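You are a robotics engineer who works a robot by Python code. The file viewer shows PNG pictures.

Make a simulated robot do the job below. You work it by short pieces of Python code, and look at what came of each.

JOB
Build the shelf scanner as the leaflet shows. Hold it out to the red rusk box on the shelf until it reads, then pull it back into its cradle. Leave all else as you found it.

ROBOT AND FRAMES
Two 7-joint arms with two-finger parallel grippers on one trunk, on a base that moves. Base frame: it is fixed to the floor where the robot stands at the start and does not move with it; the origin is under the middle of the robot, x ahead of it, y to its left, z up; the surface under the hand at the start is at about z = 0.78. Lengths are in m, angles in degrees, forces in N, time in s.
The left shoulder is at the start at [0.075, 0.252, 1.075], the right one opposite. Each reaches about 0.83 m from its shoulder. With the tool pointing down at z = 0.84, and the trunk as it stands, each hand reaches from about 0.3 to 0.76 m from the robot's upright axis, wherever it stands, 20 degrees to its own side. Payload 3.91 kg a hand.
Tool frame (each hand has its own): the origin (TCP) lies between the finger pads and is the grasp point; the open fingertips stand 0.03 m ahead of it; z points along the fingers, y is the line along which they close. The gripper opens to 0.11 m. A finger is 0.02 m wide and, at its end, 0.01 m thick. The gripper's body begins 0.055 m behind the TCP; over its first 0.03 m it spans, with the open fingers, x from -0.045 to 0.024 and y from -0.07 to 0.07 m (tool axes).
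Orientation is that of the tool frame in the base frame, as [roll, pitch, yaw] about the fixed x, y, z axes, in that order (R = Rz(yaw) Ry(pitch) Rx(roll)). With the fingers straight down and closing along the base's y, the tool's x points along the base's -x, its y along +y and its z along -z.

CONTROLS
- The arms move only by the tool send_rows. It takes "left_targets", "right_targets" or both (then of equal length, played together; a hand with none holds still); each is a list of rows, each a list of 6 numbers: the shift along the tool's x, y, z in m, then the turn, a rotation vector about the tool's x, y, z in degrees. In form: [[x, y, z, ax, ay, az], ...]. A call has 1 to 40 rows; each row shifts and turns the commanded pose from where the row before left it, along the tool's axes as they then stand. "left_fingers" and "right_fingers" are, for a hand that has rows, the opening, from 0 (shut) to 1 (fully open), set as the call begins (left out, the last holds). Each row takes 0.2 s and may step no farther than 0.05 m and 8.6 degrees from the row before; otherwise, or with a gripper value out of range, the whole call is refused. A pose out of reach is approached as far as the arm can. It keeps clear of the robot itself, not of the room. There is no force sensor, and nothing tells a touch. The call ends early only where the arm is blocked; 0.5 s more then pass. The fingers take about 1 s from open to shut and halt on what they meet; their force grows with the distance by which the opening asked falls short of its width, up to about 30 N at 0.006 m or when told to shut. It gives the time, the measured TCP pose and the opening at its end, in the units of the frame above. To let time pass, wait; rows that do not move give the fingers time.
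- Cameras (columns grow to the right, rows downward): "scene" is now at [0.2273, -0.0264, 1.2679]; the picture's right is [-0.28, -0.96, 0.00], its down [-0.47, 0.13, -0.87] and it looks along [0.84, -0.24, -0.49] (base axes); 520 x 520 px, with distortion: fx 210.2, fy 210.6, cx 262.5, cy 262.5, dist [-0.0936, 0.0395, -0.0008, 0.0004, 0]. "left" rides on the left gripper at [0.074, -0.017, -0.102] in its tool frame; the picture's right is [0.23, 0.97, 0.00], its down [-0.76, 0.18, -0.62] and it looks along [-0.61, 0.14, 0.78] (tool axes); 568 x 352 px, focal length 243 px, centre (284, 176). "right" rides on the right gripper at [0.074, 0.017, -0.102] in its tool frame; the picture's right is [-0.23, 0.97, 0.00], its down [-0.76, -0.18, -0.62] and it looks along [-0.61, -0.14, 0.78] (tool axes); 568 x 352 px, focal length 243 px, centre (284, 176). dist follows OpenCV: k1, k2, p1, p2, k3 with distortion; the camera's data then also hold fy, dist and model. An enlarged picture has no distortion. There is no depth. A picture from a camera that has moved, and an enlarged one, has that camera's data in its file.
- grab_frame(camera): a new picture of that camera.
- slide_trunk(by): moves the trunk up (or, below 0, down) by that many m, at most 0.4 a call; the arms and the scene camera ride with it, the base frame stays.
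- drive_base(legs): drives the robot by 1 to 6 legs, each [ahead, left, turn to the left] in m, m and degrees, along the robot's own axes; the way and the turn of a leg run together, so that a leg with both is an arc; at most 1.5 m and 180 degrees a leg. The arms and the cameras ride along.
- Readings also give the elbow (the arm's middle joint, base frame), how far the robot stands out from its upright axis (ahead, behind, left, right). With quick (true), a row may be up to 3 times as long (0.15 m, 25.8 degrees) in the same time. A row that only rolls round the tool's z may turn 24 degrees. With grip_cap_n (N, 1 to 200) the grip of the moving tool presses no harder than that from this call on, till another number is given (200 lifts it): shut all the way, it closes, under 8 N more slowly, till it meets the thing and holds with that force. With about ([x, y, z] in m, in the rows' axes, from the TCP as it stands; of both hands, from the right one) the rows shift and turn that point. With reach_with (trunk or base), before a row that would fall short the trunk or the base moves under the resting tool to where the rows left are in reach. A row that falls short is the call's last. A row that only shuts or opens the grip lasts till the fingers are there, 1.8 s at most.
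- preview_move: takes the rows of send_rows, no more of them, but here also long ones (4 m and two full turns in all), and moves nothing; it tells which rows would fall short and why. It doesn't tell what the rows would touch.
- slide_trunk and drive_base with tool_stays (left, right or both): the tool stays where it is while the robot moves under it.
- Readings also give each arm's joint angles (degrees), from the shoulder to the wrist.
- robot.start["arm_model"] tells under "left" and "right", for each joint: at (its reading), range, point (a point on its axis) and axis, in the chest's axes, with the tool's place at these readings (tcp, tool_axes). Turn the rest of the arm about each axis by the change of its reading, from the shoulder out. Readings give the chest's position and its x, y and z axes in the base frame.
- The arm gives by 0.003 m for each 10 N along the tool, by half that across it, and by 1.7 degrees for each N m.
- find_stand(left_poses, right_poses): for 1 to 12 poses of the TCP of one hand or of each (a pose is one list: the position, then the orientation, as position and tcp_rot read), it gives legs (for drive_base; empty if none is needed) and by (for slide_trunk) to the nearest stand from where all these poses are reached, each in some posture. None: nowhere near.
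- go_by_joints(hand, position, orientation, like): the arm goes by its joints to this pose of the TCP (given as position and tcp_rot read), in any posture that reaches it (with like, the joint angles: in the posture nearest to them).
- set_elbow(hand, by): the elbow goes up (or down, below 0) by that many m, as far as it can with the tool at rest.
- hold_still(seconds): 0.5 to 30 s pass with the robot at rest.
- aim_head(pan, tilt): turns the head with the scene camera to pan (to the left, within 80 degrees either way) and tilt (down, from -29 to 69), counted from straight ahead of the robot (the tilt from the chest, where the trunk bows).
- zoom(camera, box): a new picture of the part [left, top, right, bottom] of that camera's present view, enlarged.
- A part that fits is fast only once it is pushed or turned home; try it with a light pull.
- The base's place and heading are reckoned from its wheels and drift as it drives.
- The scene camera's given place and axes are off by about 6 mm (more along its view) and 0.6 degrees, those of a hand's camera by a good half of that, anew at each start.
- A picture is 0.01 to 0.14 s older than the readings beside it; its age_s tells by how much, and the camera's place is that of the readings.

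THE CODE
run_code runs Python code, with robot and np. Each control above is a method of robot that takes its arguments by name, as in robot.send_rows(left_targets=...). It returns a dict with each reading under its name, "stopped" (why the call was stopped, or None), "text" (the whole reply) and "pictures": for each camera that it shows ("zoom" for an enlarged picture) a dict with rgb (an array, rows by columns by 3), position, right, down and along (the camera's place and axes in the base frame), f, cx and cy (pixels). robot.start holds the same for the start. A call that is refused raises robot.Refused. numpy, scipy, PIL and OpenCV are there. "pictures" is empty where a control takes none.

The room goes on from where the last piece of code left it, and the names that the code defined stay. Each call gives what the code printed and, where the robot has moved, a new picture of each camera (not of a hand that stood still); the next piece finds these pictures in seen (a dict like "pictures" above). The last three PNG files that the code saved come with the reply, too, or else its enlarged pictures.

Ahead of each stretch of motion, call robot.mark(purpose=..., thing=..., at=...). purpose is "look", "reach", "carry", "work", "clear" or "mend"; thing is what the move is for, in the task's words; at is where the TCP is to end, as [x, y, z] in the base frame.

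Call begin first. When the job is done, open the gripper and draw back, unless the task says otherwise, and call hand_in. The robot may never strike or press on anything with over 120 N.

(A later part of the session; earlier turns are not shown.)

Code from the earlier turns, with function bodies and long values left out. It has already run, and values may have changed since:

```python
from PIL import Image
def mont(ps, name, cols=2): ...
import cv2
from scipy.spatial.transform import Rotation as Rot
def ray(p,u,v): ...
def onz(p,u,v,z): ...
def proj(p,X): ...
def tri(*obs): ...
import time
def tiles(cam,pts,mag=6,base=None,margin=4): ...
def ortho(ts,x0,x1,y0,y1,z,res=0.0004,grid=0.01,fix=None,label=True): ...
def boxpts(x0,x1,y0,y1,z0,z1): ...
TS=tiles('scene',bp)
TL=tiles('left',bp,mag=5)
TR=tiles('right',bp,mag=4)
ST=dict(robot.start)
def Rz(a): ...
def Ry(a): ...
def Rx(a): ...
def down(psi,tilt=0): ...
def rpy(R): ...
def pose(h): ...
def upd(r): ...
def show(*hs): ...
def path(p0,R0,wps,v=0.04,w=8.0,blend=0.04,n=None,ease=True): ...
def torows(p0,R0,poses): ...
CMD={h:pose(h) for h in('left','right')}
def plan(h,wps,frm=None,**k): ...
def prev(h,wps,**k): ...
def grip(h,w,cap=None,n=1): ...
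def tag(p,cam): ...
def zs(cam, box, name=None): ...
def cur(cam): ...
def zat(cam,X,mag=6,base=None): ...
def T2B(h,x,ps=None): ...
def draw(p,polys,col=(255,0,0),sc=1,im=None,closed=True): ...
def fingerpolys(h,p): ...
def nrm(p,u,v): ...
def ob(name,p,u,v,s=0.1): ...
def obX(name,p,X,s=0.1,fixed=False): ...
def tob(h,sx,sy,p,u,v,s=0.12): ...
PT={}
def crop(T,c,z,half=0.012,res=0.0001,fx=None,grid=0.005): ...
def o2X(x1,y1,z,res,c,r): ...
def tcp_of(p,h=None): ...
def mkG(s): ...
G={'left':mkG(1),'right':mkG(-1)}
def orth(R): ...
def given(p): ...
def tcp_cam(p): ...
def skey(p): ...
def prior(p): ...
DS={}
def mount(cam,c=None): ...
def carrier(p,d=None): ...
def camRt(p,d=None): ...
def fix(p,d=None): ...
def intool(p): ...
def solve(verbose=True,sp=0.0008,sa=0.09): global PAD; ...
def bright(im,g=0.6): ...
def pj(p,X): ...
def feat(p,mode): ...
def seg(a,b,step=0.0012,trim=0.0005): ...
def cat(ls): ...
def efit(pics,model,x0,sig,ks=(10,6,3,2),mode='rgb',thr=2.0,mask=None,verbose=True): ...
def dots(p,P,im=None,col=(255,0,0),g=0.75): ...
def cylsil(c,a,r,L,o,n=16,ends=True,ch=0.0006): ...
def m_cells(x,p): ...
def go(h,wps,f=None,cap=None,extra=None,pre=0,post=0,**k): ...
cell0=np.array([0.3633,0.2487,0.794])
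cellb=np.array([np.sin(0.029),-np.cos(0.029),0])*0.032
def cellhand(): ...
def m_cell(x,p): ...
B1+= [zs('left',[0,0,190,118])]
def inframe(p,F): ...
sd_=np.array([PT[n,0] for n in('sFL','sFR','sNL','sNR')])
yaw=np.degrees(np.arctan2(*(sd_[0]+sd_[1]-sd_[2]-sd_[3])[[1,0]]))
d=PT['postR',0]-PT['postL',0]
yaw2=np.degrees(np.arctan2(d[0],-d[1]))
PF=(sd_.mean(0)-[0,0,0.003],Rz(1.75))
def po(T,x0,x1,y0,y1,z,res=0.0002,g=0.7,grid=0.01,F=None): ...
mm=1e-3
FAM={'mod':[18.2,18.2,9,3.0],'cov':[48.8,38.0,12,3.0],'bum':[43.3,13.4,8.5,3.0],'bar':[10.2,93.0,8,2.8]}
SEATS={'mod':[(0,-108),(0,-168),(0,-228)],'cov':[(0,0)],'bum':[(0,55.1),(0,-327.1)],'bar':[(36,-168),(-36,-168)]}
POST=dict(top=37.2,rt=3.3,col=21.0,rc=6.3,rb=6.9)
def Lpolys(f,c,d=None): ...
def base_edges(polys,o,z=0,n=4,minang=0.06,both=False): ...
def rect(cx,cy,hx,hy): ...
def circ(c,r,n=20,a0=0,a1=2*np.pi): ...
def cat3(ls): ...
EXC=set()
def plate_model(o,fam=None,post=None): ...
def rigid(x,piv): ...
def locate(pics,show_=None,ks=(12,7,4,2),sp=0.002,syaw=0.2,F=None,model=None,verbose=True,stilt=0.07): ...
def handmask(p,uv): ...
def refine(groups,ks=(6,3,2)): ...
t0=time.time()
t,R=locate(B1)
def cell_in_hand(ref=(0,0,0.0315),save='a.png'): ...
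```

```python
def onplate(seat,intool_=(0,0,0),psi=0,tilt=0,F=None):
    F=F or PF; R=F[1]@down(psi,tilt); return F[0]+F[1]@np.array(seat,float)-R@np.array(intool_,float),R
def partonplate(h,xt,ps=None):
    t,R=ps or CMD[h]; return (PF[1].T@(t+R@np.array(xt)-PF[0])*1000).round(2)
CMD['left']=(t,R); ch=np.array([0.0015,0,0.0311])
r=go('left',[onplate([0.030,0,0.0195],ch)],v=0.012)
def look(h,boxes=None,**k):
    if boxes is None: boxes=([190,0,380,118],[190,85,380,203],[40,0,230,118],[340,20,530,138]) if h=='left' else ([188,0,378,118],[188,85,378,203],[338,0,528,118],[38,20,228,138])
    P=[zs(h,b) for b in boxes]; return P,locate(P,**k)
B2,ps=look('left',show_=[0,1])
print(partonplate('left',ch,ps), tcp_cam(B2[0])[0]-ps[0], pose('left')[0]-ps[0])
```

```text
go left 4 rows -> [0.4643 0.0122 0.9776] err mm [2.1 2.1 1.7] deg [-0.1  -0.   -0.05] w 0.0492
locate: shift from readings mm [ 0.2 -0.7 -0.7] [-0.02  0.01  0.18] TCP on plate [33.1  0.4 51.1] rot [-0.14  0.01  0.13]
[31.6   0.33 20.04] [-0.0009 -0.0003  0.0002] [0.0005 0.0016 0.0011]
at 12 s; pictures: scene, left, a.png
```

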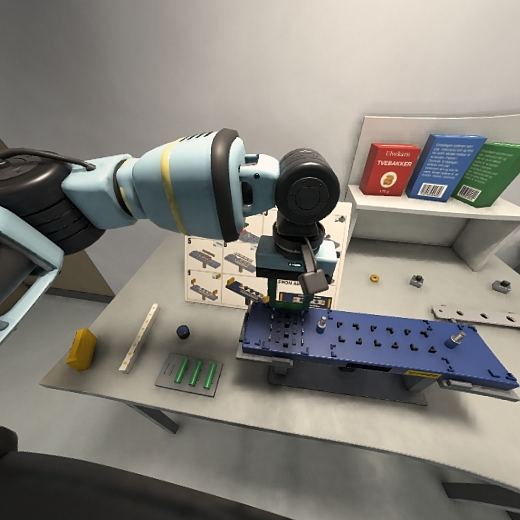

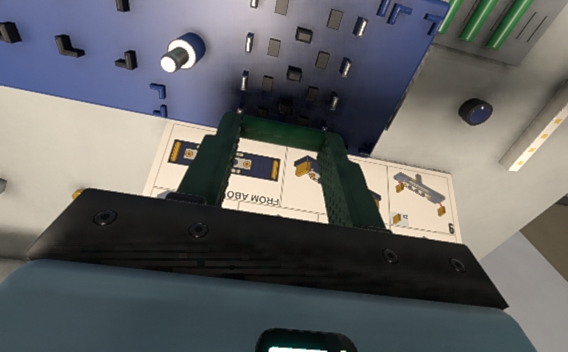

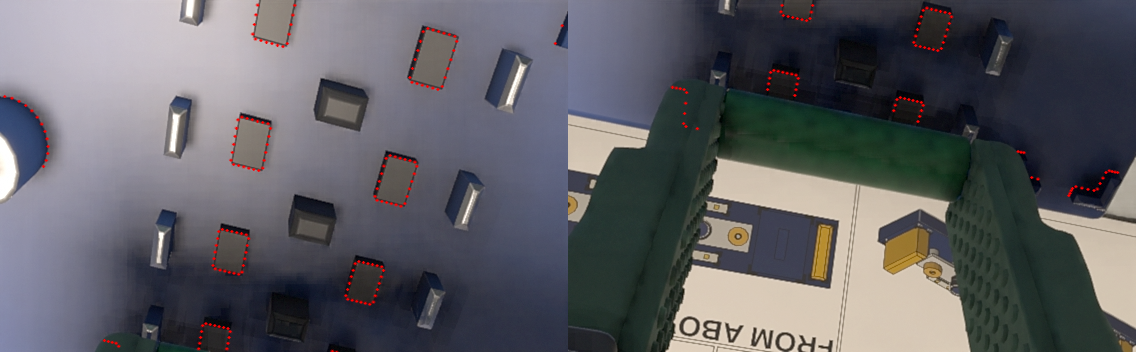

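```python
CMD['left']=ps
robot.mark(purpose='work', thing='first cell', at=list(onplate([0.030,0,0.010],ch)[0]))
r=go('left',[onplate([0.030,0,0.0165],ch),onplate([0.030,0,0.006],ch)],v=0.003,blend=0.002,post=1)
B3,ps=look('left',show_=[0,1])
x=cell_in_hand(ch,'b.png')
print(partonplate('left',x[:3],ps),partonplate('left',ch,ps))
```

```text
go left 7 rows -> [0.462  0.0111 0.9695] err mm [-0.2  1.   7.1] deg [ 0.01 -0.2   0.05] w 0.0492
locate: shift from readings mm [ 1.  -0.4 -0.9] [-0.02 -0.01  0.12] TCP on plate [31.6  0.  43. ] rot [-0.04 -0.09  0.16]
efit n 72 med px 0.70 x [ 0.0017 -0.      0.031   0.0039  0.0007]
[29.91 -0.04 11.97] [30.11 -0.02 11.86]
at 14 s; pictures: scene, left, a.png, b.png
```

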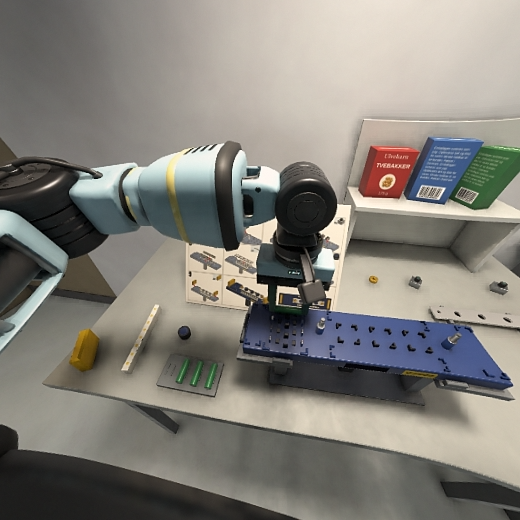

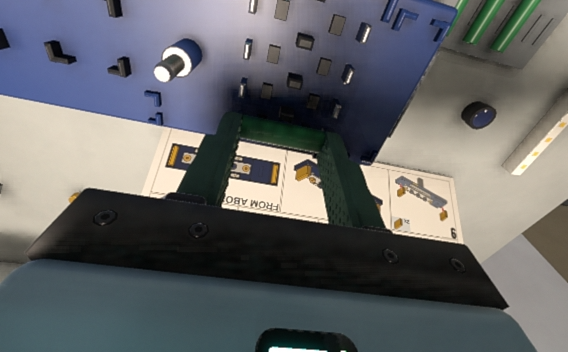

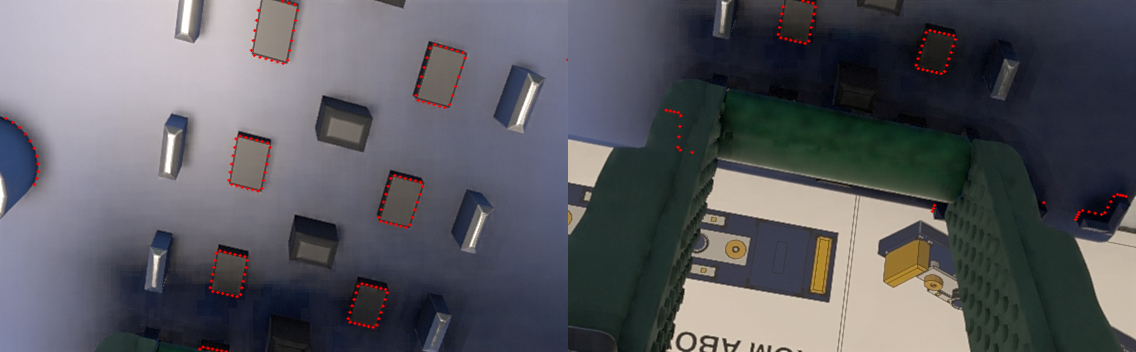

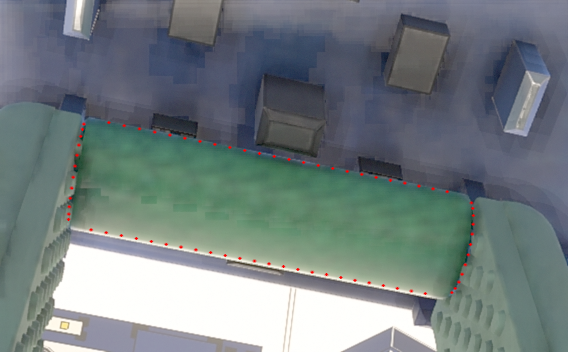

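```python
POST['sad']=3.5
def plate_model(o,fam=None,post=None):
    fam=fam or FAM; post=post or POST; L=[]
    for f in SEATS:
        for i,c in enumerate(SEATS[f]):
            if f+str(i) in EXC: continue
            L.append(base_edges(Lpolys(f,np.array(c),fam[f]),o))
    for i,x in enumerate((30,10,-10,-30)):
        if 'cell%d'%i in EXC: continue
        R_=[rect(x,y,4,3)*mm for y in(14,-14)]
        P,T,V=base_edges(R_,o,z=post['sad']*mm,n=6,minang=0.0); L.append((P,T,~V))
        L.append(base_edges(R_,o,z=0,n=6,minang=0.15))
    if 'bay' not in EXC:
        L.append(base_edges([rect(x,y,4,1.6)*mm for x in(30,10,-10,-30) for y in(27.1,-27.1)],o,n=4))
    for i,y in enumerate((-58,-278)):
        if 'top%d'%i not in EXC: L.append(circ([0,y*mm,post['top']*mm],post['rt']*mm,24))
        if 'post%d'%i not in EXC:
            a=np.arctan2(o[1]-y*mm,o[0]); L.append(circ([0,y*mm,0],post['rb']*mm,14,a-1.2,a+1.3))
    return cat3(L)
def box3(cx,cy,hx,hy,z0,z1):
    a=np.c_[rect(cx,cy,hx,hy),np.full(4,z0)]*mm; b=np.c_[rect(cx,cy,hx,hy),np.full(4,z1)]*mm
    return [a,b]+[np.array([a[i],b[i]]) for i in range(4)]
Z=[zs('left',b) for b in([280,45,370,101],[225,45,315,101])]
ims=[]
for p in Z+[[q for q in TR if 0<pj(inframe(q,PF),np.array([[0,0.0,0]]))[0,0]<568 and 0<pj(inframe(q,PF),np.array([[0,0.0,0]]))[0,1]<352][0]]+[B1[0]]:
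    q=inframe(p,PF); pol=[]
    for x in(10,-10):
        for y in(14,-14): pol+=box3(x,y,4,3,0,3)
        for y in(27.1,-27.1): pol+=box3(x,y,4,1.6,0,10)
    ims.append(draw(q,pol,im=bright(q['rgb'],0.6)))
mont(ims,'a.png')
```

```text
at 14 s; pictures: a.png
```

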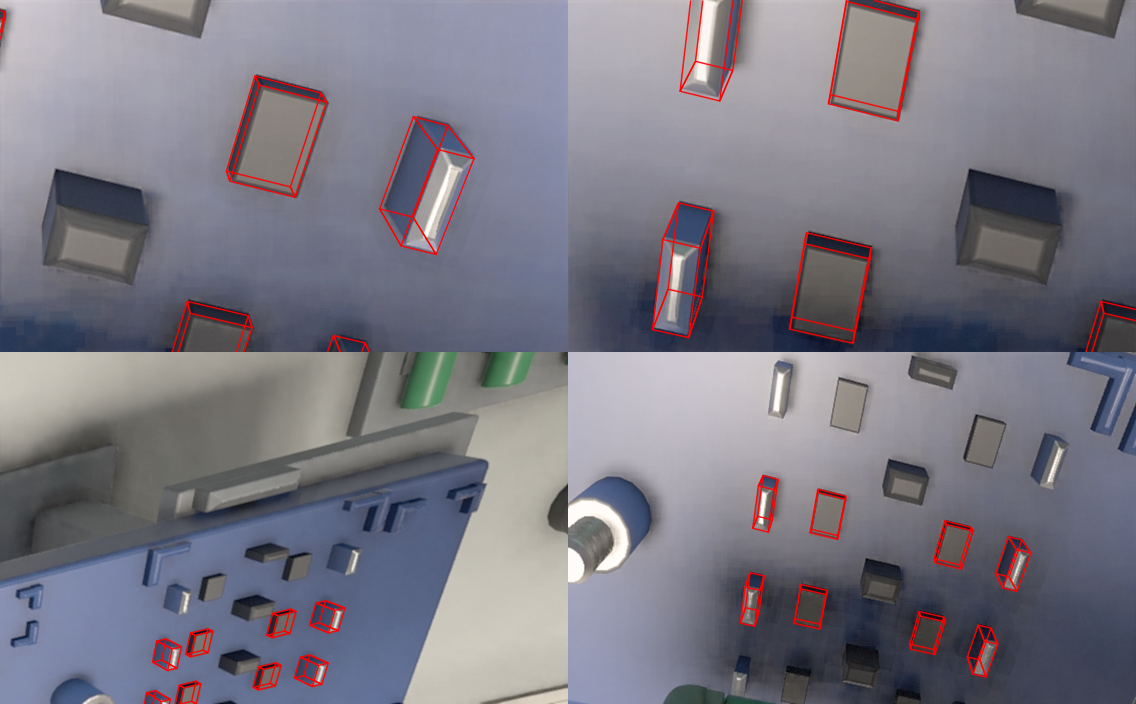

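```python
POST['sad']=3.2
r=go('left',[onplate([0.030,0,0.0125],ch)],f=0.056,v=0.004,post=1)
r=go('left',[onplate([0.030,0,0.023],[0,0,0.03])],v=0.006)
EXC={'cell0'}
B4,ps=look('left')
def m_seat(x,p): return cylsil(x[:3],np.array([x[3],1,x[4]]),0.0067,0.0499,p['position'],n=24)
def cell_on_plate(xw,save='b.png'):
    p=zat('left',PF[0]+PF[1]@[xw,0,0.01],mag=4.5); q=inframe(p,PF)
    x=efit([q],m_seat,[xw,0,0.0105,0,0],[.0002,.0005,.002,.004,.02],mode='green',ks=(14,8,4,2),thr=1.0)
    if save: Image.fromarray(dots(q,m_seat(x,q)[0],g=0.5)).save(save)
    return x
x=cell_on_plate(0.03)
```

```text
go left 4 rows -> [0.4616 0.0107 0.9694] err mm [-0.6  0.6  0.5] deg [ 0.1  -0.1   0.05] w 0.0557
go left 3 rows -> [0.4602 0.0128 0.9795] err mm [-0.5  2.7  1.2] deg [ 0.01 -0.2   0.05] w 0.0561
locate: shift from readings mm [ 0.5 -1.6 -0.7] [-0.01 -0.14  0.05] TCP on plate [30.1  0.5 53.2] rot [-0.   -0.26  0.07]
efit n 72 med px 0.31 x [ 0.0303  0.0003  0.0109 -0.0001 -0.0043]
at 15 s; pictures: scene, left, b.png
```

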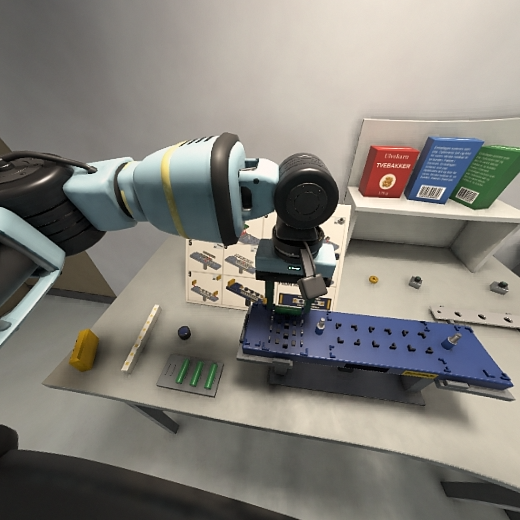

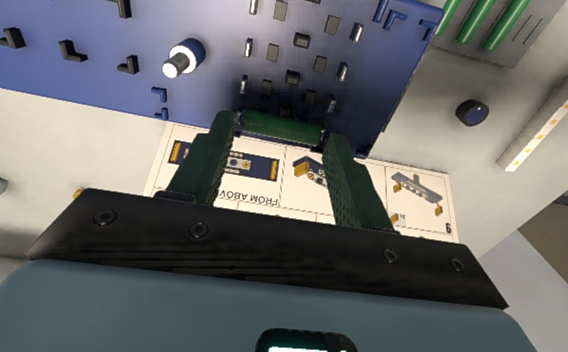

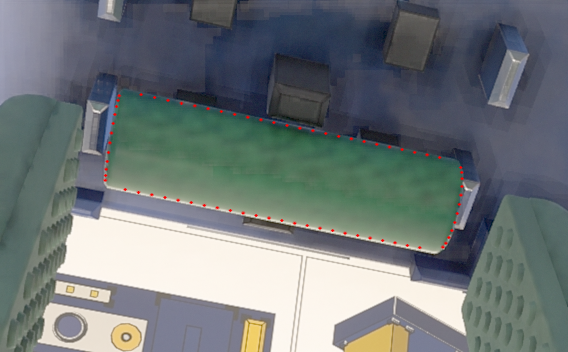

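```python
CMD['left']=ps; tip=np.array([0,0,0.03])
r=go('left',[onplate([0.030,0,0.0215],tip)],f=0.016,post=2)
r=go('left',[onplate([0.030,0,0.0105],tip)],v=0.004,post=1)
B5,ps=look('left'); print(partonplate('left',tip,ps))
Image.fromarray(bright(zs('left',[225,90,345,164])['rgb'],0.5)).save('a.png')
```

```text
go left 3 rows -> [0.459  0.011  0.9779] err mm [-1.7  0.9  1.1] deg [-0.11  0.3   0.05] w 0.0157
go left 5 rows -> [0.4586 0.0108 0.9777] err mm [-2.1  0.7 11.9] deg [-0.1  -0.    0.05] w 0.0156
locate: shift from readings mm [ 1.  -0.4 -1.6] [-0.01 -0.11  0.06] TCP on plate [28.9 -0.8 50. ] rot [-0.17 -0.04  0.09]
[28.87 -0.84 19.96]
at 17 s; pictures: scene, left, a.png
```

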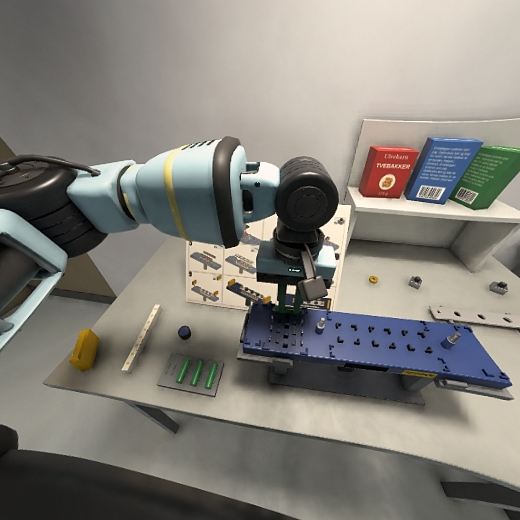

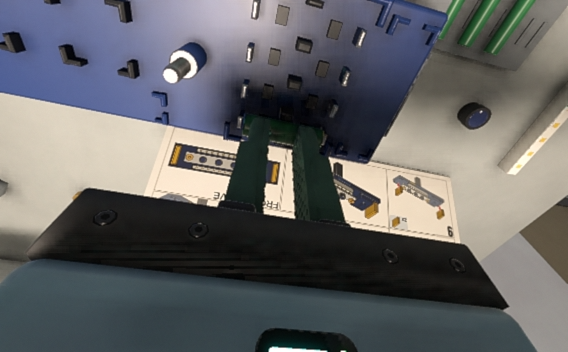

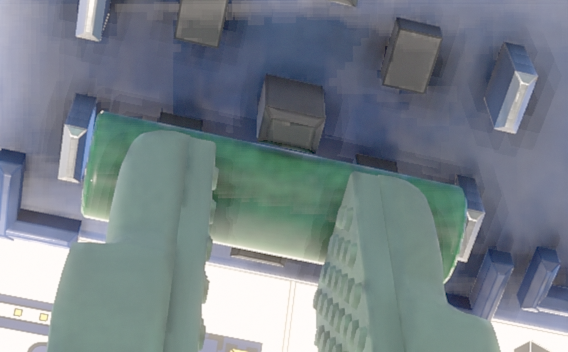

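```python
def cell_on_plate(xw,save='b.png',cam='left',mag=4.5,mode='green'):
    p=zat(cam,PF[0]+PF[1]@[xw,0,0.01],mag=mag); q=inframe(p,PF)
    x=efit([q],m_seat,[xw,0,0.0105,0,0],[.00005,.0005,.002,.004,.02],mode=mode,ks=(8,4,2),thr=1.0)
    if save: Image.fromarray(dots(q,m_seat(x,q)[0],g=0.5)).save(save)
    return x
x=cell_on_plate(0.03)
a=zat('right',PF[0]+PF[1]@[0.02,0,0.01],mag=7); b=zat('scene',PF[0]+PF[1]@[0.03,0,0.01],mag=9)
mont([bright(a['rgb'],0.6),bright(b['rgb'],0.6)],'a.png')
```

```text
efit n 59 med px 0.43 x [ 0.03    0.0001  0.011  -0.0007 -0.0042]
at 17 s; pictures: b.png, a.png
```

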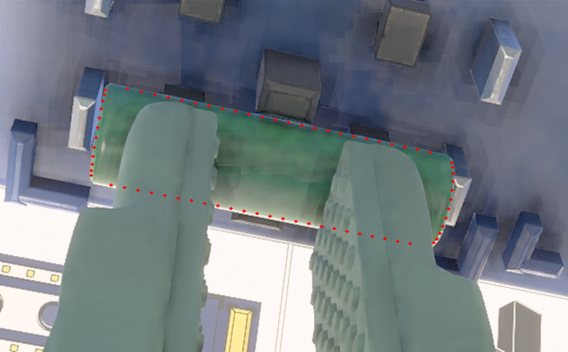

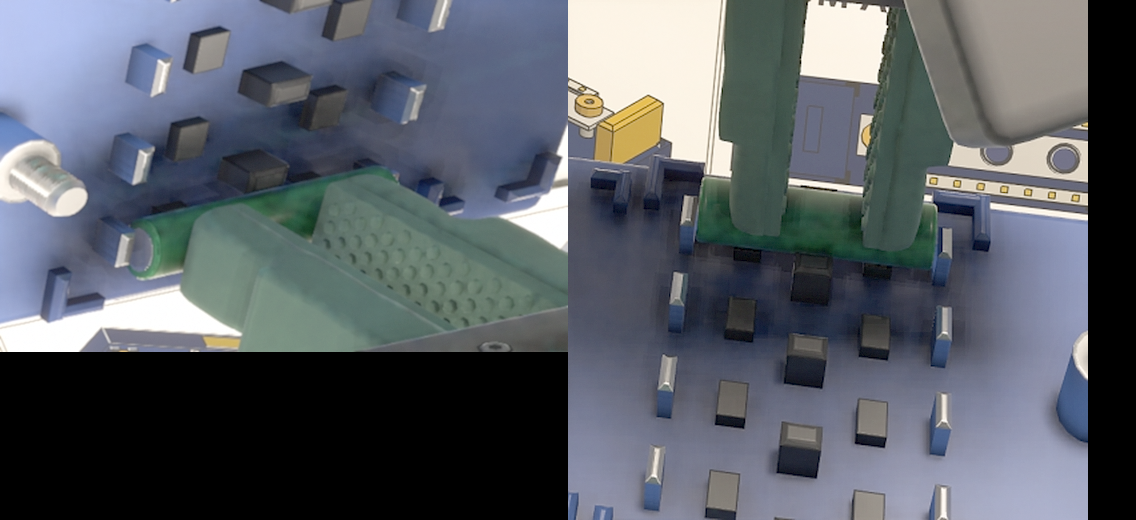

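```python
Ra=[zat('right',PF[0]+PF[1]@c,mag=6) for c in([0.02,0,0.01],[-0.02,0,0.0],[0,-0.08,0])]; Sa=[zat('scene',PF[0]+PF[1]@c,mag=7) for c in([0.01,0,0.01],[0,-0.08,0])]
locate(Ra,sp=0.003); locate(Sa,sp=0.003)
def ringy(c,r,n=40): a=np.linspace(0,2*np.pi,n); return np.array(c)+r*np.stack([np.cos(a),0*a,np.sin(a)],1)
ims=[]
for p in(zat('right',PF[0]+PF[1]@[0.025,-0.015,0.01],mag=14),zat('scene',PF[0]+PF[1]@[0.025,-0.015,0.01],mag=18)):
    q=inframe(p,PF); pol=[]
    for x in(10,30):
        for y in(14,-14): pol+=box3(x,y,4,3,0,3.2)
        for y in(27.1,-27.1): pol+=box3(x,y,4,1.6,0,10)
    im=draw(q,pol,im=bright(q['rgb'],0.6))
    ims.append(draw(q,[ringy([0.03,-0.025,0.0102],0.007)],im=im,col=(255,255,0)))
mont(ims,'a.png')
```

```text
locate: shift from readings mm [ 1.2 -2.2 -3. ] [0.43 0.03 0.12] TCP on plate [-114.2 -291.4  281.9] rot [ 0.47 -0.01 -1.62]
locate: shift from readings mm [-0.2  0.7  0.3] [-0.17 -0.02 -0.09] TCP on plate [-212.    14.4  335.1] rot [-49.93   0.2   98.58]
at 17 s; pictures: a.png
```

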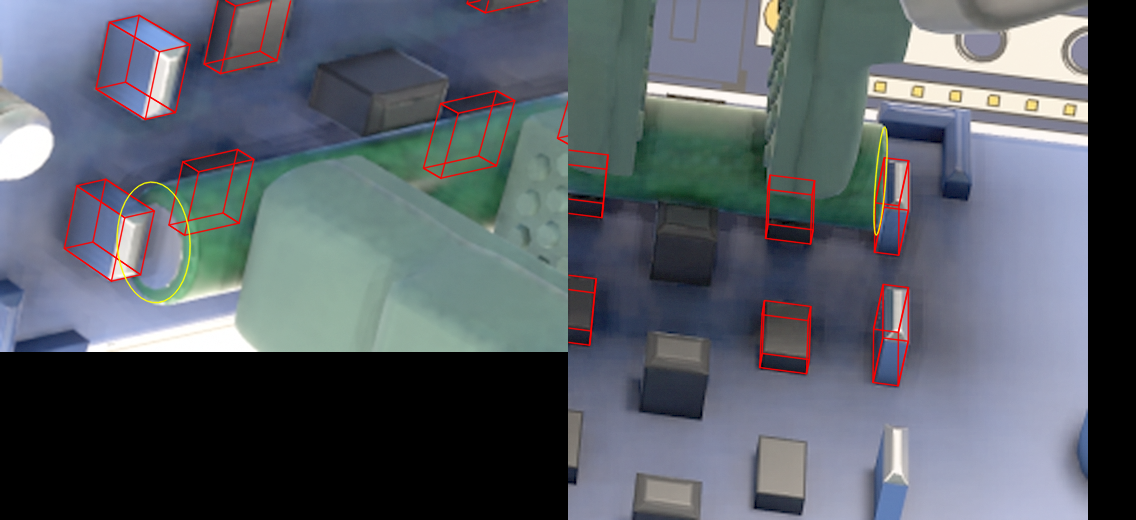

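```python
tip=np.array([0,0,0.032])
c=cell0+cellb
robot.mark(purpose='reach', thing='second cell', at=list(c+[0,0,0.034]))
c0=CMD['left'][0]
r=go('left',[(c0+[0,0,0.035],None),([0.385,0.19,1.0],down(-60)),(c+[0,0,0.11],down(-88.35)),(c+[0,0,0.048],None)],f=0.064,blend=0.06)
def traylook(k):
    P=[zs('left',b) for b in ([195,65,375,177],[190,130,370,242])]
    def m(x,p):
        a=np.array([np.cos(x[3]),np.sin(x[3]),0]); b=np.array([a[1],-a[0],0])
        return cat([cylsil(x[:3]+b*0.03205*i,a,0.0067,0.04995,p['position']) for i in range(min(3,4-k))])
    c=cell0+k*cellb
    x=efit([fix(p) for p in P],m,list(c)+[0.029],[.003,.003,.0008,.02],mode='green',ks=(14,8,4,2))
    Image.fromarray(dots(fix(P[0]),m(x,fix(P[0]))[0])).save('a.png')
    CMD['left']=carrier(P[0]); print('cell-hand',((x[:3]-CMD['left'][0])*1000).round(1))
    return x
xc=traylook(1)
```

```text
go left 15 rows -> [0.3629 0.2176 0.8424] err mm [-1.3  0.9  0.4] deg [0.19 0.31 0.05] w 0.0644
efit n 204 med px 0.29 x [0.365  0.2167 0.7946 0.029 ]
cell-hand [  1.2  -0.1 -48. ]
at 21 s; pictures: scene, left, a.png
```

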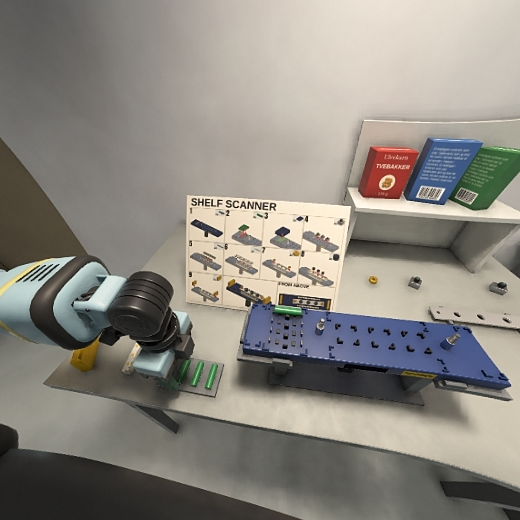

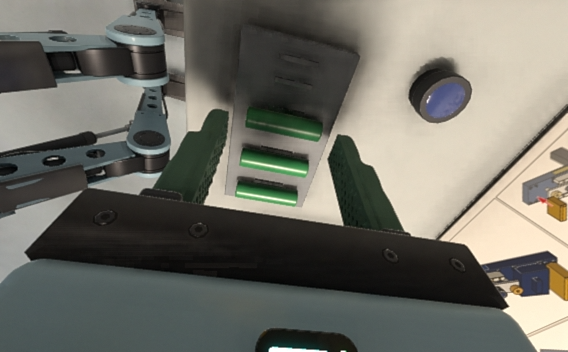

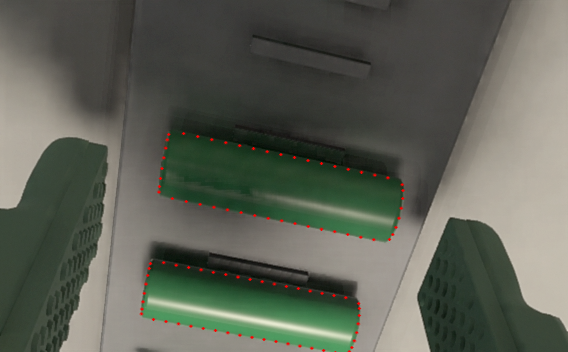

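```python
r=go('left',[(xc[:3]+[0,0,0.034],down(-88.35))],v=0.008)
r=grip('left',0)
xc2=traylook(2) if False else None
P=[zs('left',b) for b in ([195,120,375,232],)]
def m2(x,p):
    a=np.array([np.cos(x[3]),np.sin(x[3]),0]); b=np.array([a[1],-a[0],0])
    return cat([cylsil(x[:3]+b*0.03205*i,a,0.0067,0.04995,p['position']) for i in (1,2)])
x=efit([fix(p) for p in P],m2,xc,[.002,.002,.001,.01],mode='green',ks=(8,4,2))
t,R=carrier(P[0]); print('by the other cells',R.T@(x[:3]-t))
xh=cell_in_hand((0,0,0.034))
```

```text
go left 3 rows -> [0.3642 0.2165 0.8295] err mm [-0.8 -0.2  0.9] deg [-0.19 -0.21 -0.05] w 0.0644
grip left 0.0489 [0.3647, 0.2164, 0.8296] None
efit n 96 med px 0.22 x [0.3637 0.2168 0.794  0.0278]
by the other cells [ 0.0004 -0.0012  0.0351]
efit n 72 med px 0.86 x [ 0.0017 -0.0002  0.0337  0.0008  0.0004]
at 23 s; pictures: scene, left, a.png
```

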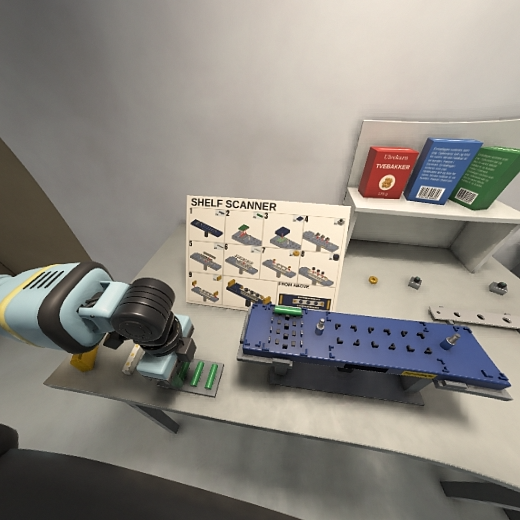

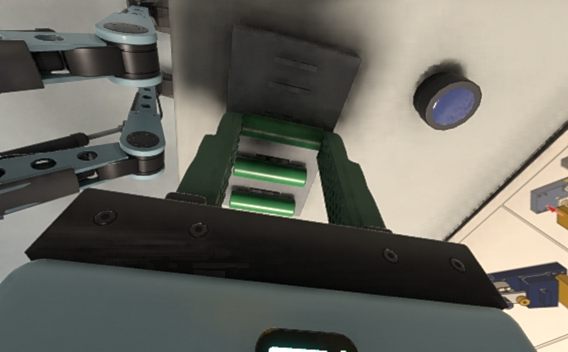

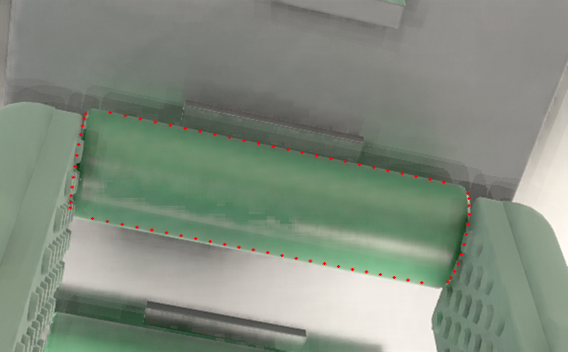

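```python
def carry_cell(k,ch):
    xs=0.03-0.02*k
    robot.mark(purpose='carry', thing=['first','second','third','fourth'][k]+' cell', at=list(onplate([xs,0,0.0103],ch)[0]))
    c0=CMD['left'][0]; t,R=onplate([xs,0,0.025],ch)
    go('left',[(c0+[0,0,0.04],None),([0.375,max(c0[1]-0.01,0.165),1.005],down(-65)),(t+[0,0.005,0.035],R),(t,R)],blend=0.05)
    P,ps=look('left'); CMD['left']=ps
    x=cell_in_hand(ch,'a.png'); print('cell on plate',partonplate('left',ch),partonplate('left',x[:3]))
    return x
ch=np.array([0.0009,0,0.0348]); xh=carry_cell(1,ch)
```

```text
go left 15 rows -> [0.4396 0.0105 0.9865] err mm [-2.   1.   1.4] deg [-0.19 -0.21 -0.35] w 0.0489
locate: shift from readings mm [ 0.4 -1.1 -1. ] [ 0.11 -0.18  0.04] TCP on plate [ 9.4 -1.1 59.2] rot [-0.06 -0.37 -0.32]
efit n 72 med px 1.09 x [ 0.0014 -0.      0.0343 -0.001   0.0003]
cell on plate [ 8.73 -1.1  24.38] [ 8.22 -1.1  24.86]
at 26 s; pictures: scene, left, a.png
```

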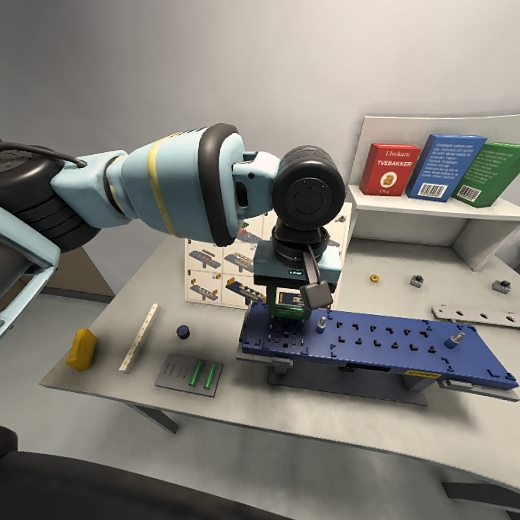

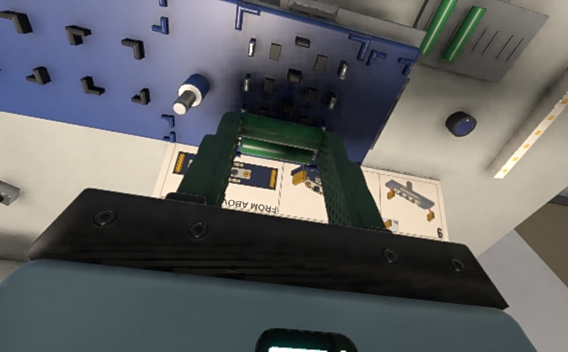

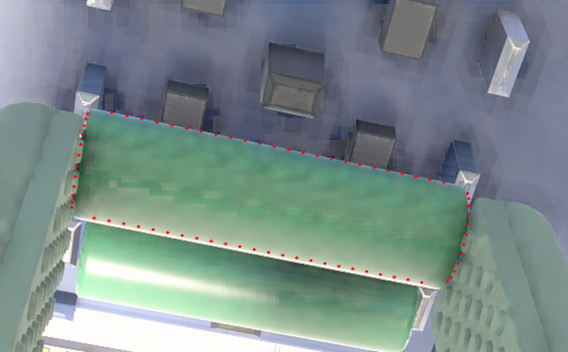

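```python
def push_cell(k,ch,over=0.006):
    xs=0.03-0.02*k
    robot.mark(purpose='work', thing=['first','second','third','fourth'][k]+' cell', at=list(onplate([xs,0,0.0103],ch)[0]))
    go('left',[onplate([xs,0,0.020],ch),onplate([xs,0,0.0103-over],ch)],v=0.004,blend=0.002,post=1)
    EXC.add('cell%d'%k)
    P,ps=look('left'); x=cell_in_hand(ch,'a.png'); print('cell on plate',partonplate('left',ch,ps),partonplate('left',x[:3],ps))
    return ps
ch=np.array([0.0011,0,0.0346]); ps=push_cell(1,ch)
```

```text
go left 8 rows -> [0.4429 0.0119 0.9729] err mm [1.1 2.4 8.7] deg [-0.21  0.19  0.05] w 0.0489
locate: shift from readings mm [-0.6 -1.3 -1.5] [ 0.   -0.01  0.08] TCP on plate [11.3  0.7 45.3] rot [-0.23  0.19  0.22]
efit n 72 med px 0.97 x [ 0.0016 -0.0001  0.0336 -0.0006  0.0005]
cell on plate [10.08  0.58 10.73] [ 9.55  0.53 11.7 ]
at 28 s; pictures: scene, left, a.png
```

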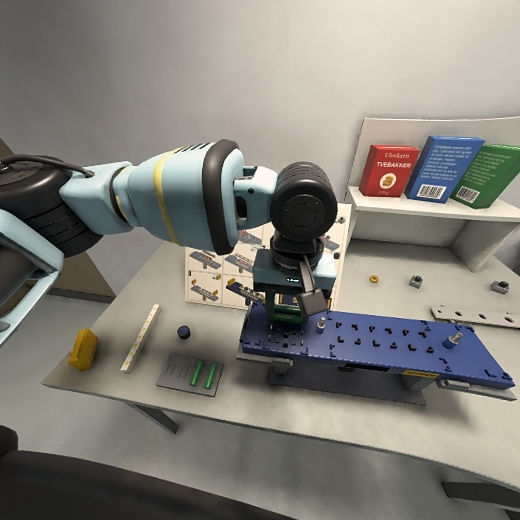

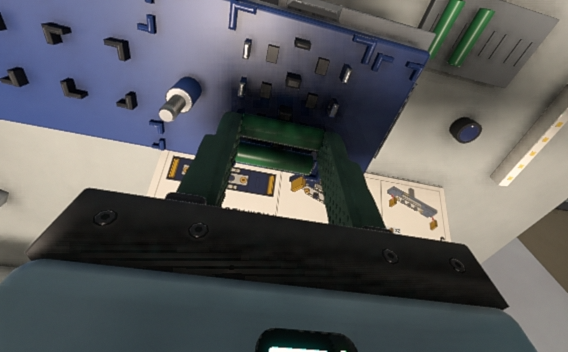

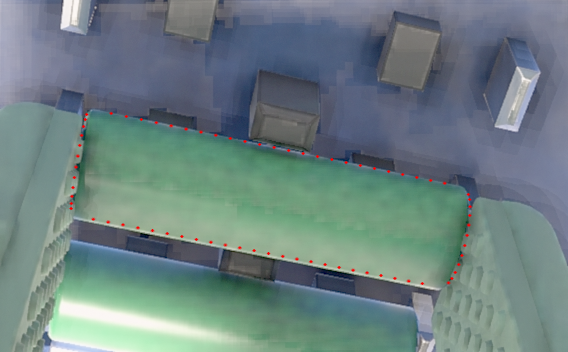

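```python
robot.mark(purpose='work', thing='light pull on the second cell', at=list(onplate([0.01,0,0.0225],ch)[0]))
r=go('left',[onplate([0.01,0,0.0103],ch)],v=0.004)
r=go('left',[onplate([0.01,0,0.0133],ch)],v=0.002,cap=1.5,f=0,pre=1)
P,ps=look('left'); x=cell_in_hand(ch,'a.png'); print('hand',partonplate('left',ch,ps)); x=cell_on_plate(0.01)
```

```text
go left 3 rows -> [0.4433 0.0119 0.9732] err mm [1.5 2.4 3. ] deg [-0.21  0.29  0.05] w 0.0489
go left 4 rows -> [0.443  0.0116 0.9758] err mm [1.2 2.1 2.6] deg [-0.21  0.29  0.05] w 0.0498
locate: shift from readings mm [-1.6 -1.4 -3.3] [ 0.   -0.29  0.19] TCP on plate [10.8  0.1 46.2] rot [-0.25 -0.    0.3 ]
efit n 72 med px 0.84 x [ 0.0016 -0.0001  0.0341 -0.002   0.0003]
hand [ 9.66 -0.08 11.65]
efit n 72 med px 0.58 x [ 0.0098  0.      0.0114 -0.0009 -0.0228]
at 30 s; pictures: scene, a.png, b.png
```

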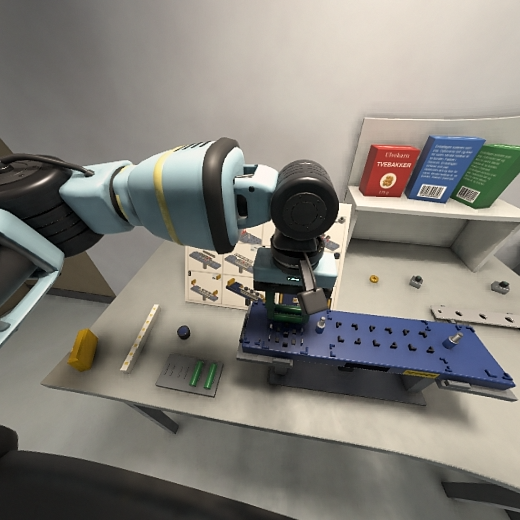

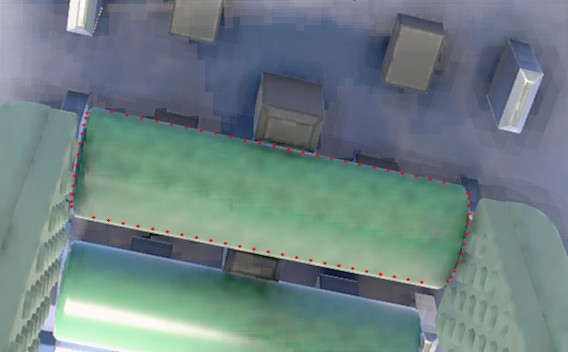

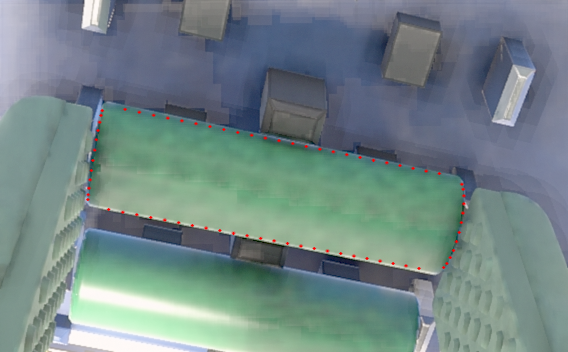

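```python
r=go('left',[onplate([0.01,0,0.0106],ch)],v=0.002)
def to_cell(k,tilt=0,cap=None):
    c=cell0+k*cellb
    robot.mark(purpose='reach', thing=['first','second','third','fourth'][k]+' cell', at=list(c+[0,0,0.034]))
    c0=CMD['left'][0]; R=down(-88.35,tilt)
    go('left',[(c0+[0,0,0.04],None),([0.375,max(c[1],0.175),1.01],down(-65)),(c-R@[0,0,0.11],R),(c-R@[0,0,0.048],None)],f=0.062,blend=0.05,pre=2,cap=cap)
to_cell(2,cap=200)
xc=traylook(2)
Image.fromarray(zs('scene',[120,280,280,440])['rgb']).save('b.png')
```

```text
go left 3 rows -> [0.4428 0.0114 0.9737] err mm [1.  1.9 3.2] deg [-0.31  0.29  0.05] w 0.05
go left 17 rows -> [0.3636 0.1864 0.8432] err mm [-1.6  1.7  1.2] deg [-0.11  0.3  -0.15] w 0.0618
efit n 157 med px 0.14 x [0.3647 0.1839 0.7938 0.0283]
cell-hand [  0.4  -2.  -48.3]
at 35 s; pictures: scene, left, a.png, b.png
```

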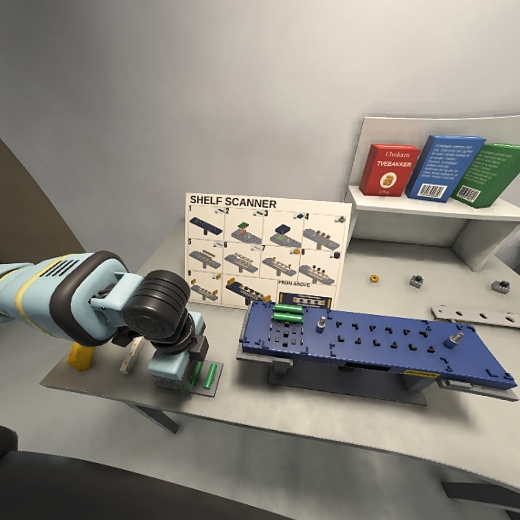

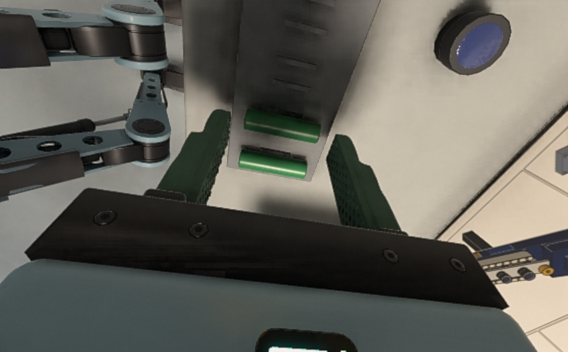

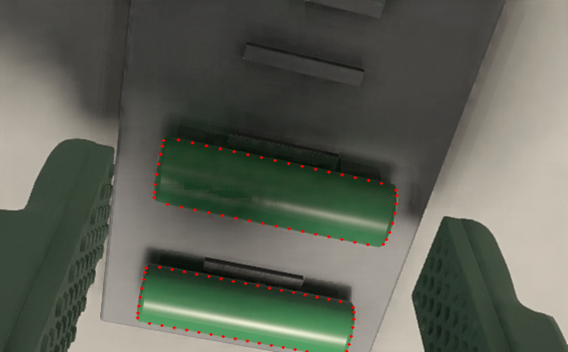

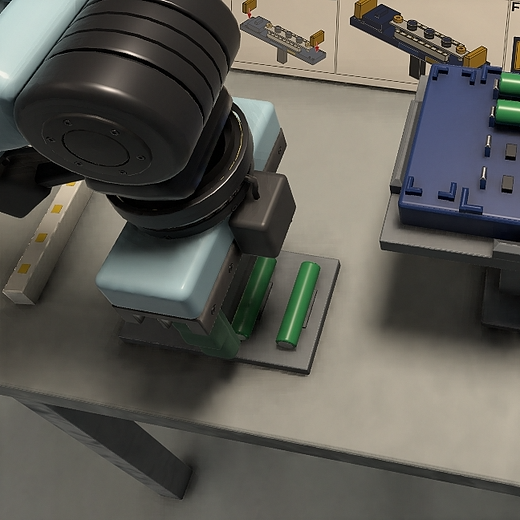

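```python
def take_cell(xc):
    go('left',[(xc[:3]+[0,0,0.0338],down(-88.35))],v=0.008)
    grip('left',0)
    assert 0.047<ST['left_grip_width']<0.051
    x=cell_in_hand((0,0,0.0345),None)
    z=0.5*(0.0345+x[2]+0.0007); return np.array([x[0]-(z-x[2])*0.55,0,z])
ch=take_cell(xc); print(ch)
xh=carry_cell(2,ch)
```

```text
go left 4 rows -> [0.3638 0.1849 0.8292] err mm [-0.9  1.   1.6] deg [ 0.1   0.   -0.05] w 0.0618
grip left 0.0491 [0.3659, 0.1852, 0.8293] None
efit n 72 med px 0.92 x [ 0.0016 -0.      0.0338 -0.0021  0.0004]
[0.0012 0.     0.0345]
go left 15 rows -> [0.4217 0.0078 0.9871] err mm [-0.2 -1.1  2.3] deg [-0.29 -0.21  0.35] w 0.0491
locate: shift from readings mm [-0.6 -0.5 -1.1] [0.04 0.   0.26] TCP on plate [-9.7 -1.5 59.9] rot [-0.28 -0.1   0.61]
efit n 72 med px 0.85 x [ 0.0013 -0.0001  0.0333 -0.0056  0.0002]
cell on plate [-10.85  -1.73  25.41] [-10.97  -1.84  26.54]
at 40 s; pictures: scene, left, a.png
```

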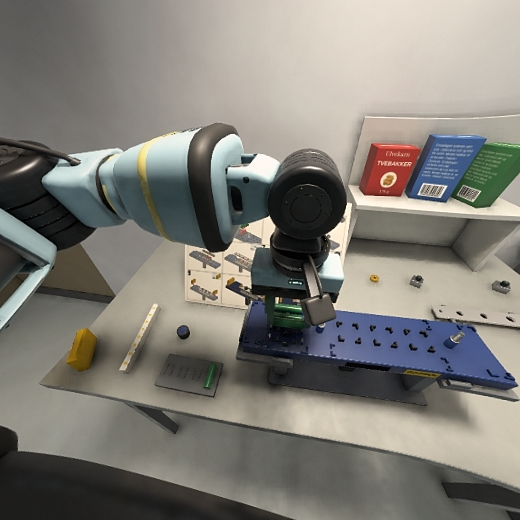

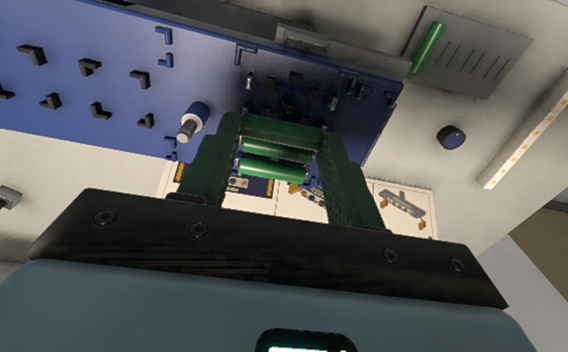

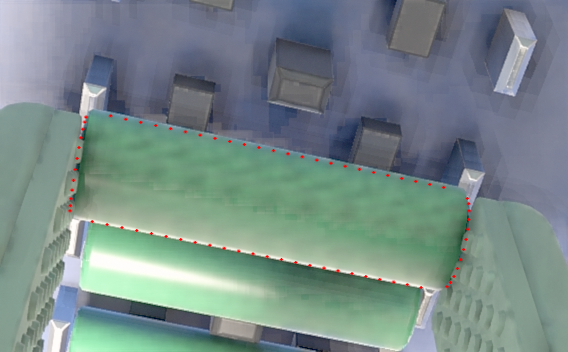

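```python
ch=np.array([0.0009,0,0.0341]); ps=push_cell(2,ch)
```

```text
go left 8 rows -> [0.4216 0.0113 0.9716] err mm [-0.   2.4  7.9] deg [ 0.2  -0.09 -0.25] w 0.0491
locate: shift from readings mm [-0.1 -1.5 -1.4] [0.   0.01 0.25] TCP on plate [-9.   0.  45.4] rot [ 0.13 -0.12  0.05]
efit n 72 med px 0.75 x [ 0.0016 -0.      0.0335 -0.004   0.0003]
cell on plate [-9.83  0.08 11.27] [-10.58   0.03  11.88]
at 42 s; pictures: scene, left, a.png
```

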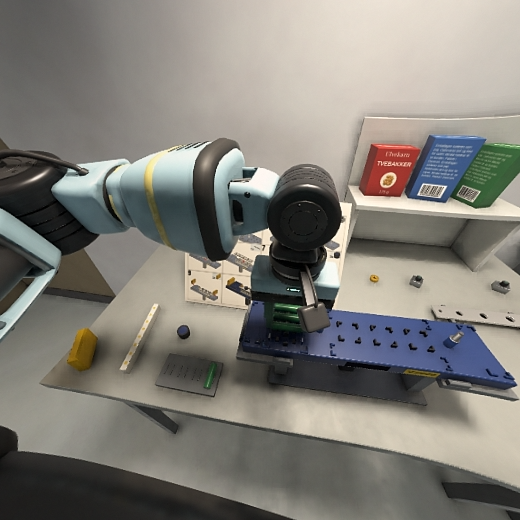

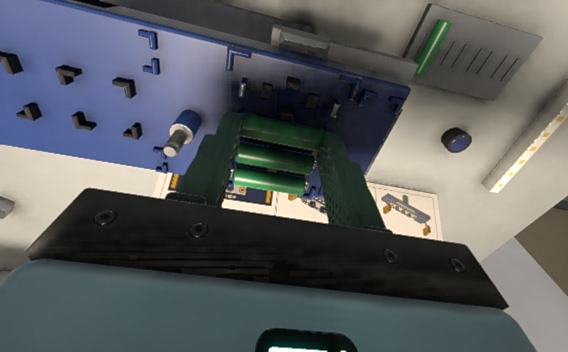

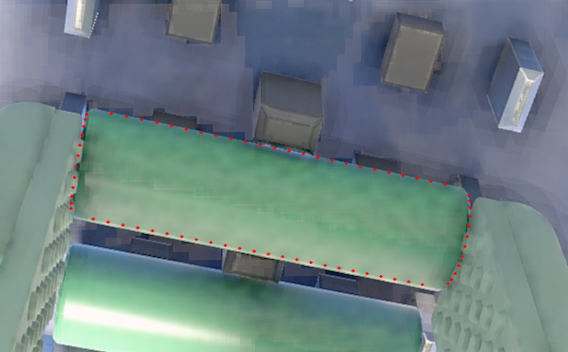

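```python
r=go('left',[onplate([-0.01,0,0.0103],ch)],v=0.008)
to_cell(3)
xc=traylook(3)
```

```text
go left 1 rows -> [0.4215 0.0114 0.9717] err mm [-0.1  2.5  2. ] deg [ 0.2  -0.09 -0.25] w 0.0491
go left 17 rows -> [0.3689 0.1555 0.8446] err mm [2.8 2.8 2.6] deg [ 0.2   0.1  -0.55] w 0.0617
efit n 63 med px 0.17 x [0.3657 0.1521 0.7934 0.0247]
cell-hand [ -3.3  -2.2 -50.5]
at 47 s; pictures: scene, left, a.png
```

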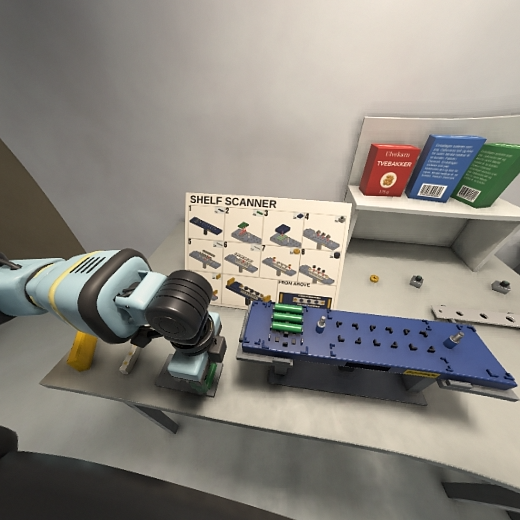

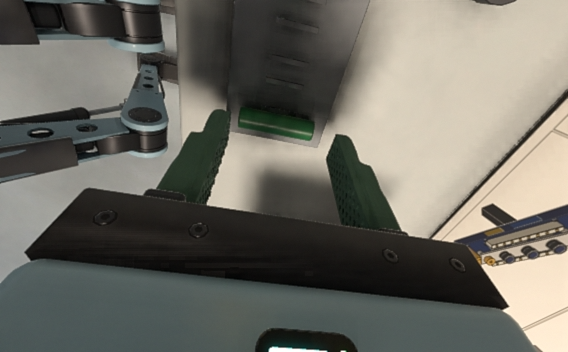

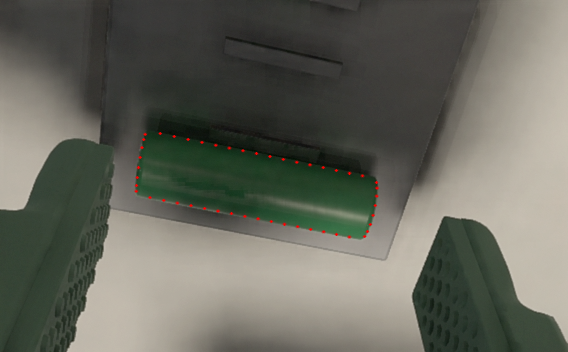

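```python
ch=take_cell(xc); print(ch)
assert 0.033<ch[2]<0.036
xh=carry_cell(3,ch)
```

```text
go left 4 rows -> [0.3654 0.1541 0.8276] err mm [-0.3  2.   0.4] deg [0.19 0.21 0.05] w 0.0617
grip left 0.0491 [0.3654, 0.1541, 0.8277] None
efit n 72 med px 0.83 x [ 0.0008 -0.0001  0.0324 -0.0003  0.0004]
[-0.      0.      0.0338]
go left 15 rows -> [0.402  0.0094 0.9861] err mm [1.3 1.1 2. ] deg [-0.19 -0.41  0.05] w 0.0491
locate: shift from readings mm [-1.3 -1.1 -1.3] [0.01 0.01 0.3 ] TCP on plate [-30.3  -0.9  57.7] rot [-0.16 -0.28  0.38]
efit n 72 med px 0.82 x [ 0.001   0.      0.032  -0.0011  0.0004]
cell on plate [-30.11  -0.97  23.88] [-31.11  -0.94  25.69]
at 52 s; pictures: scene, left, a.png
```

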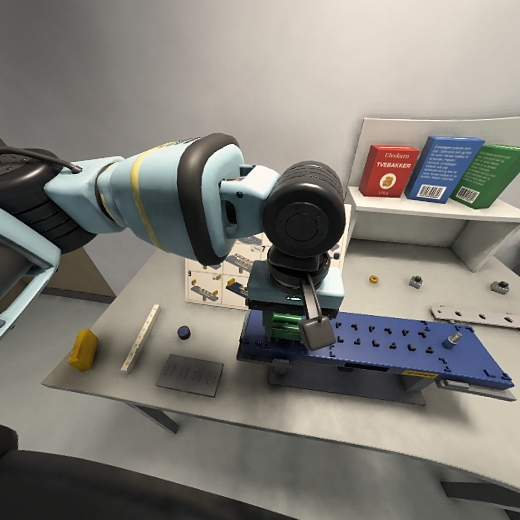

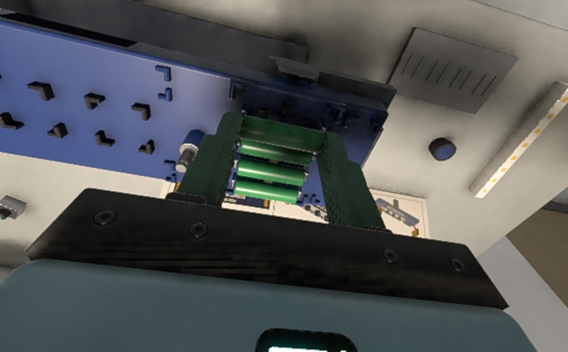

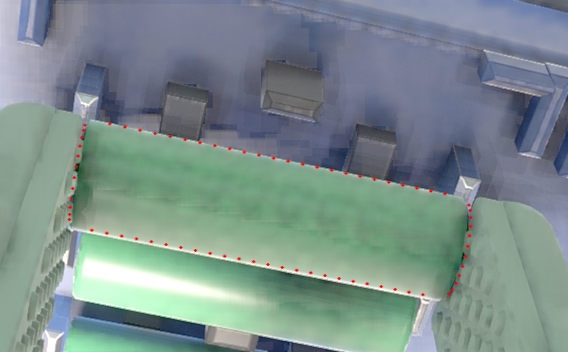

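```python
ch=np.array([0.0005,0,0.0330]); ps=push_cell(3,ch)
```

```text
go left 8 rows -> [0.401  0.0098 0.9703] err mm [-0.2  1.5  7.7] deg [ 0.3   0.11 -0.55] w 0.0491
locate: shift from readings mm [-0.8 -1.3 -0.3] [ 0.   -0.    0.32] TCP on plate [-30.    0.2  43.8] rot [ 0.27  0.14 -0.19]
efit n 72 med px 0.62 x [ 0.0009 -0.0001  0.0319 -0.0006  0.0004]
cell on plate [-30.57   0.37  10.84] [-30.99   0.22  11.92]
at 54 s; pictures: scene, left, a.png
```

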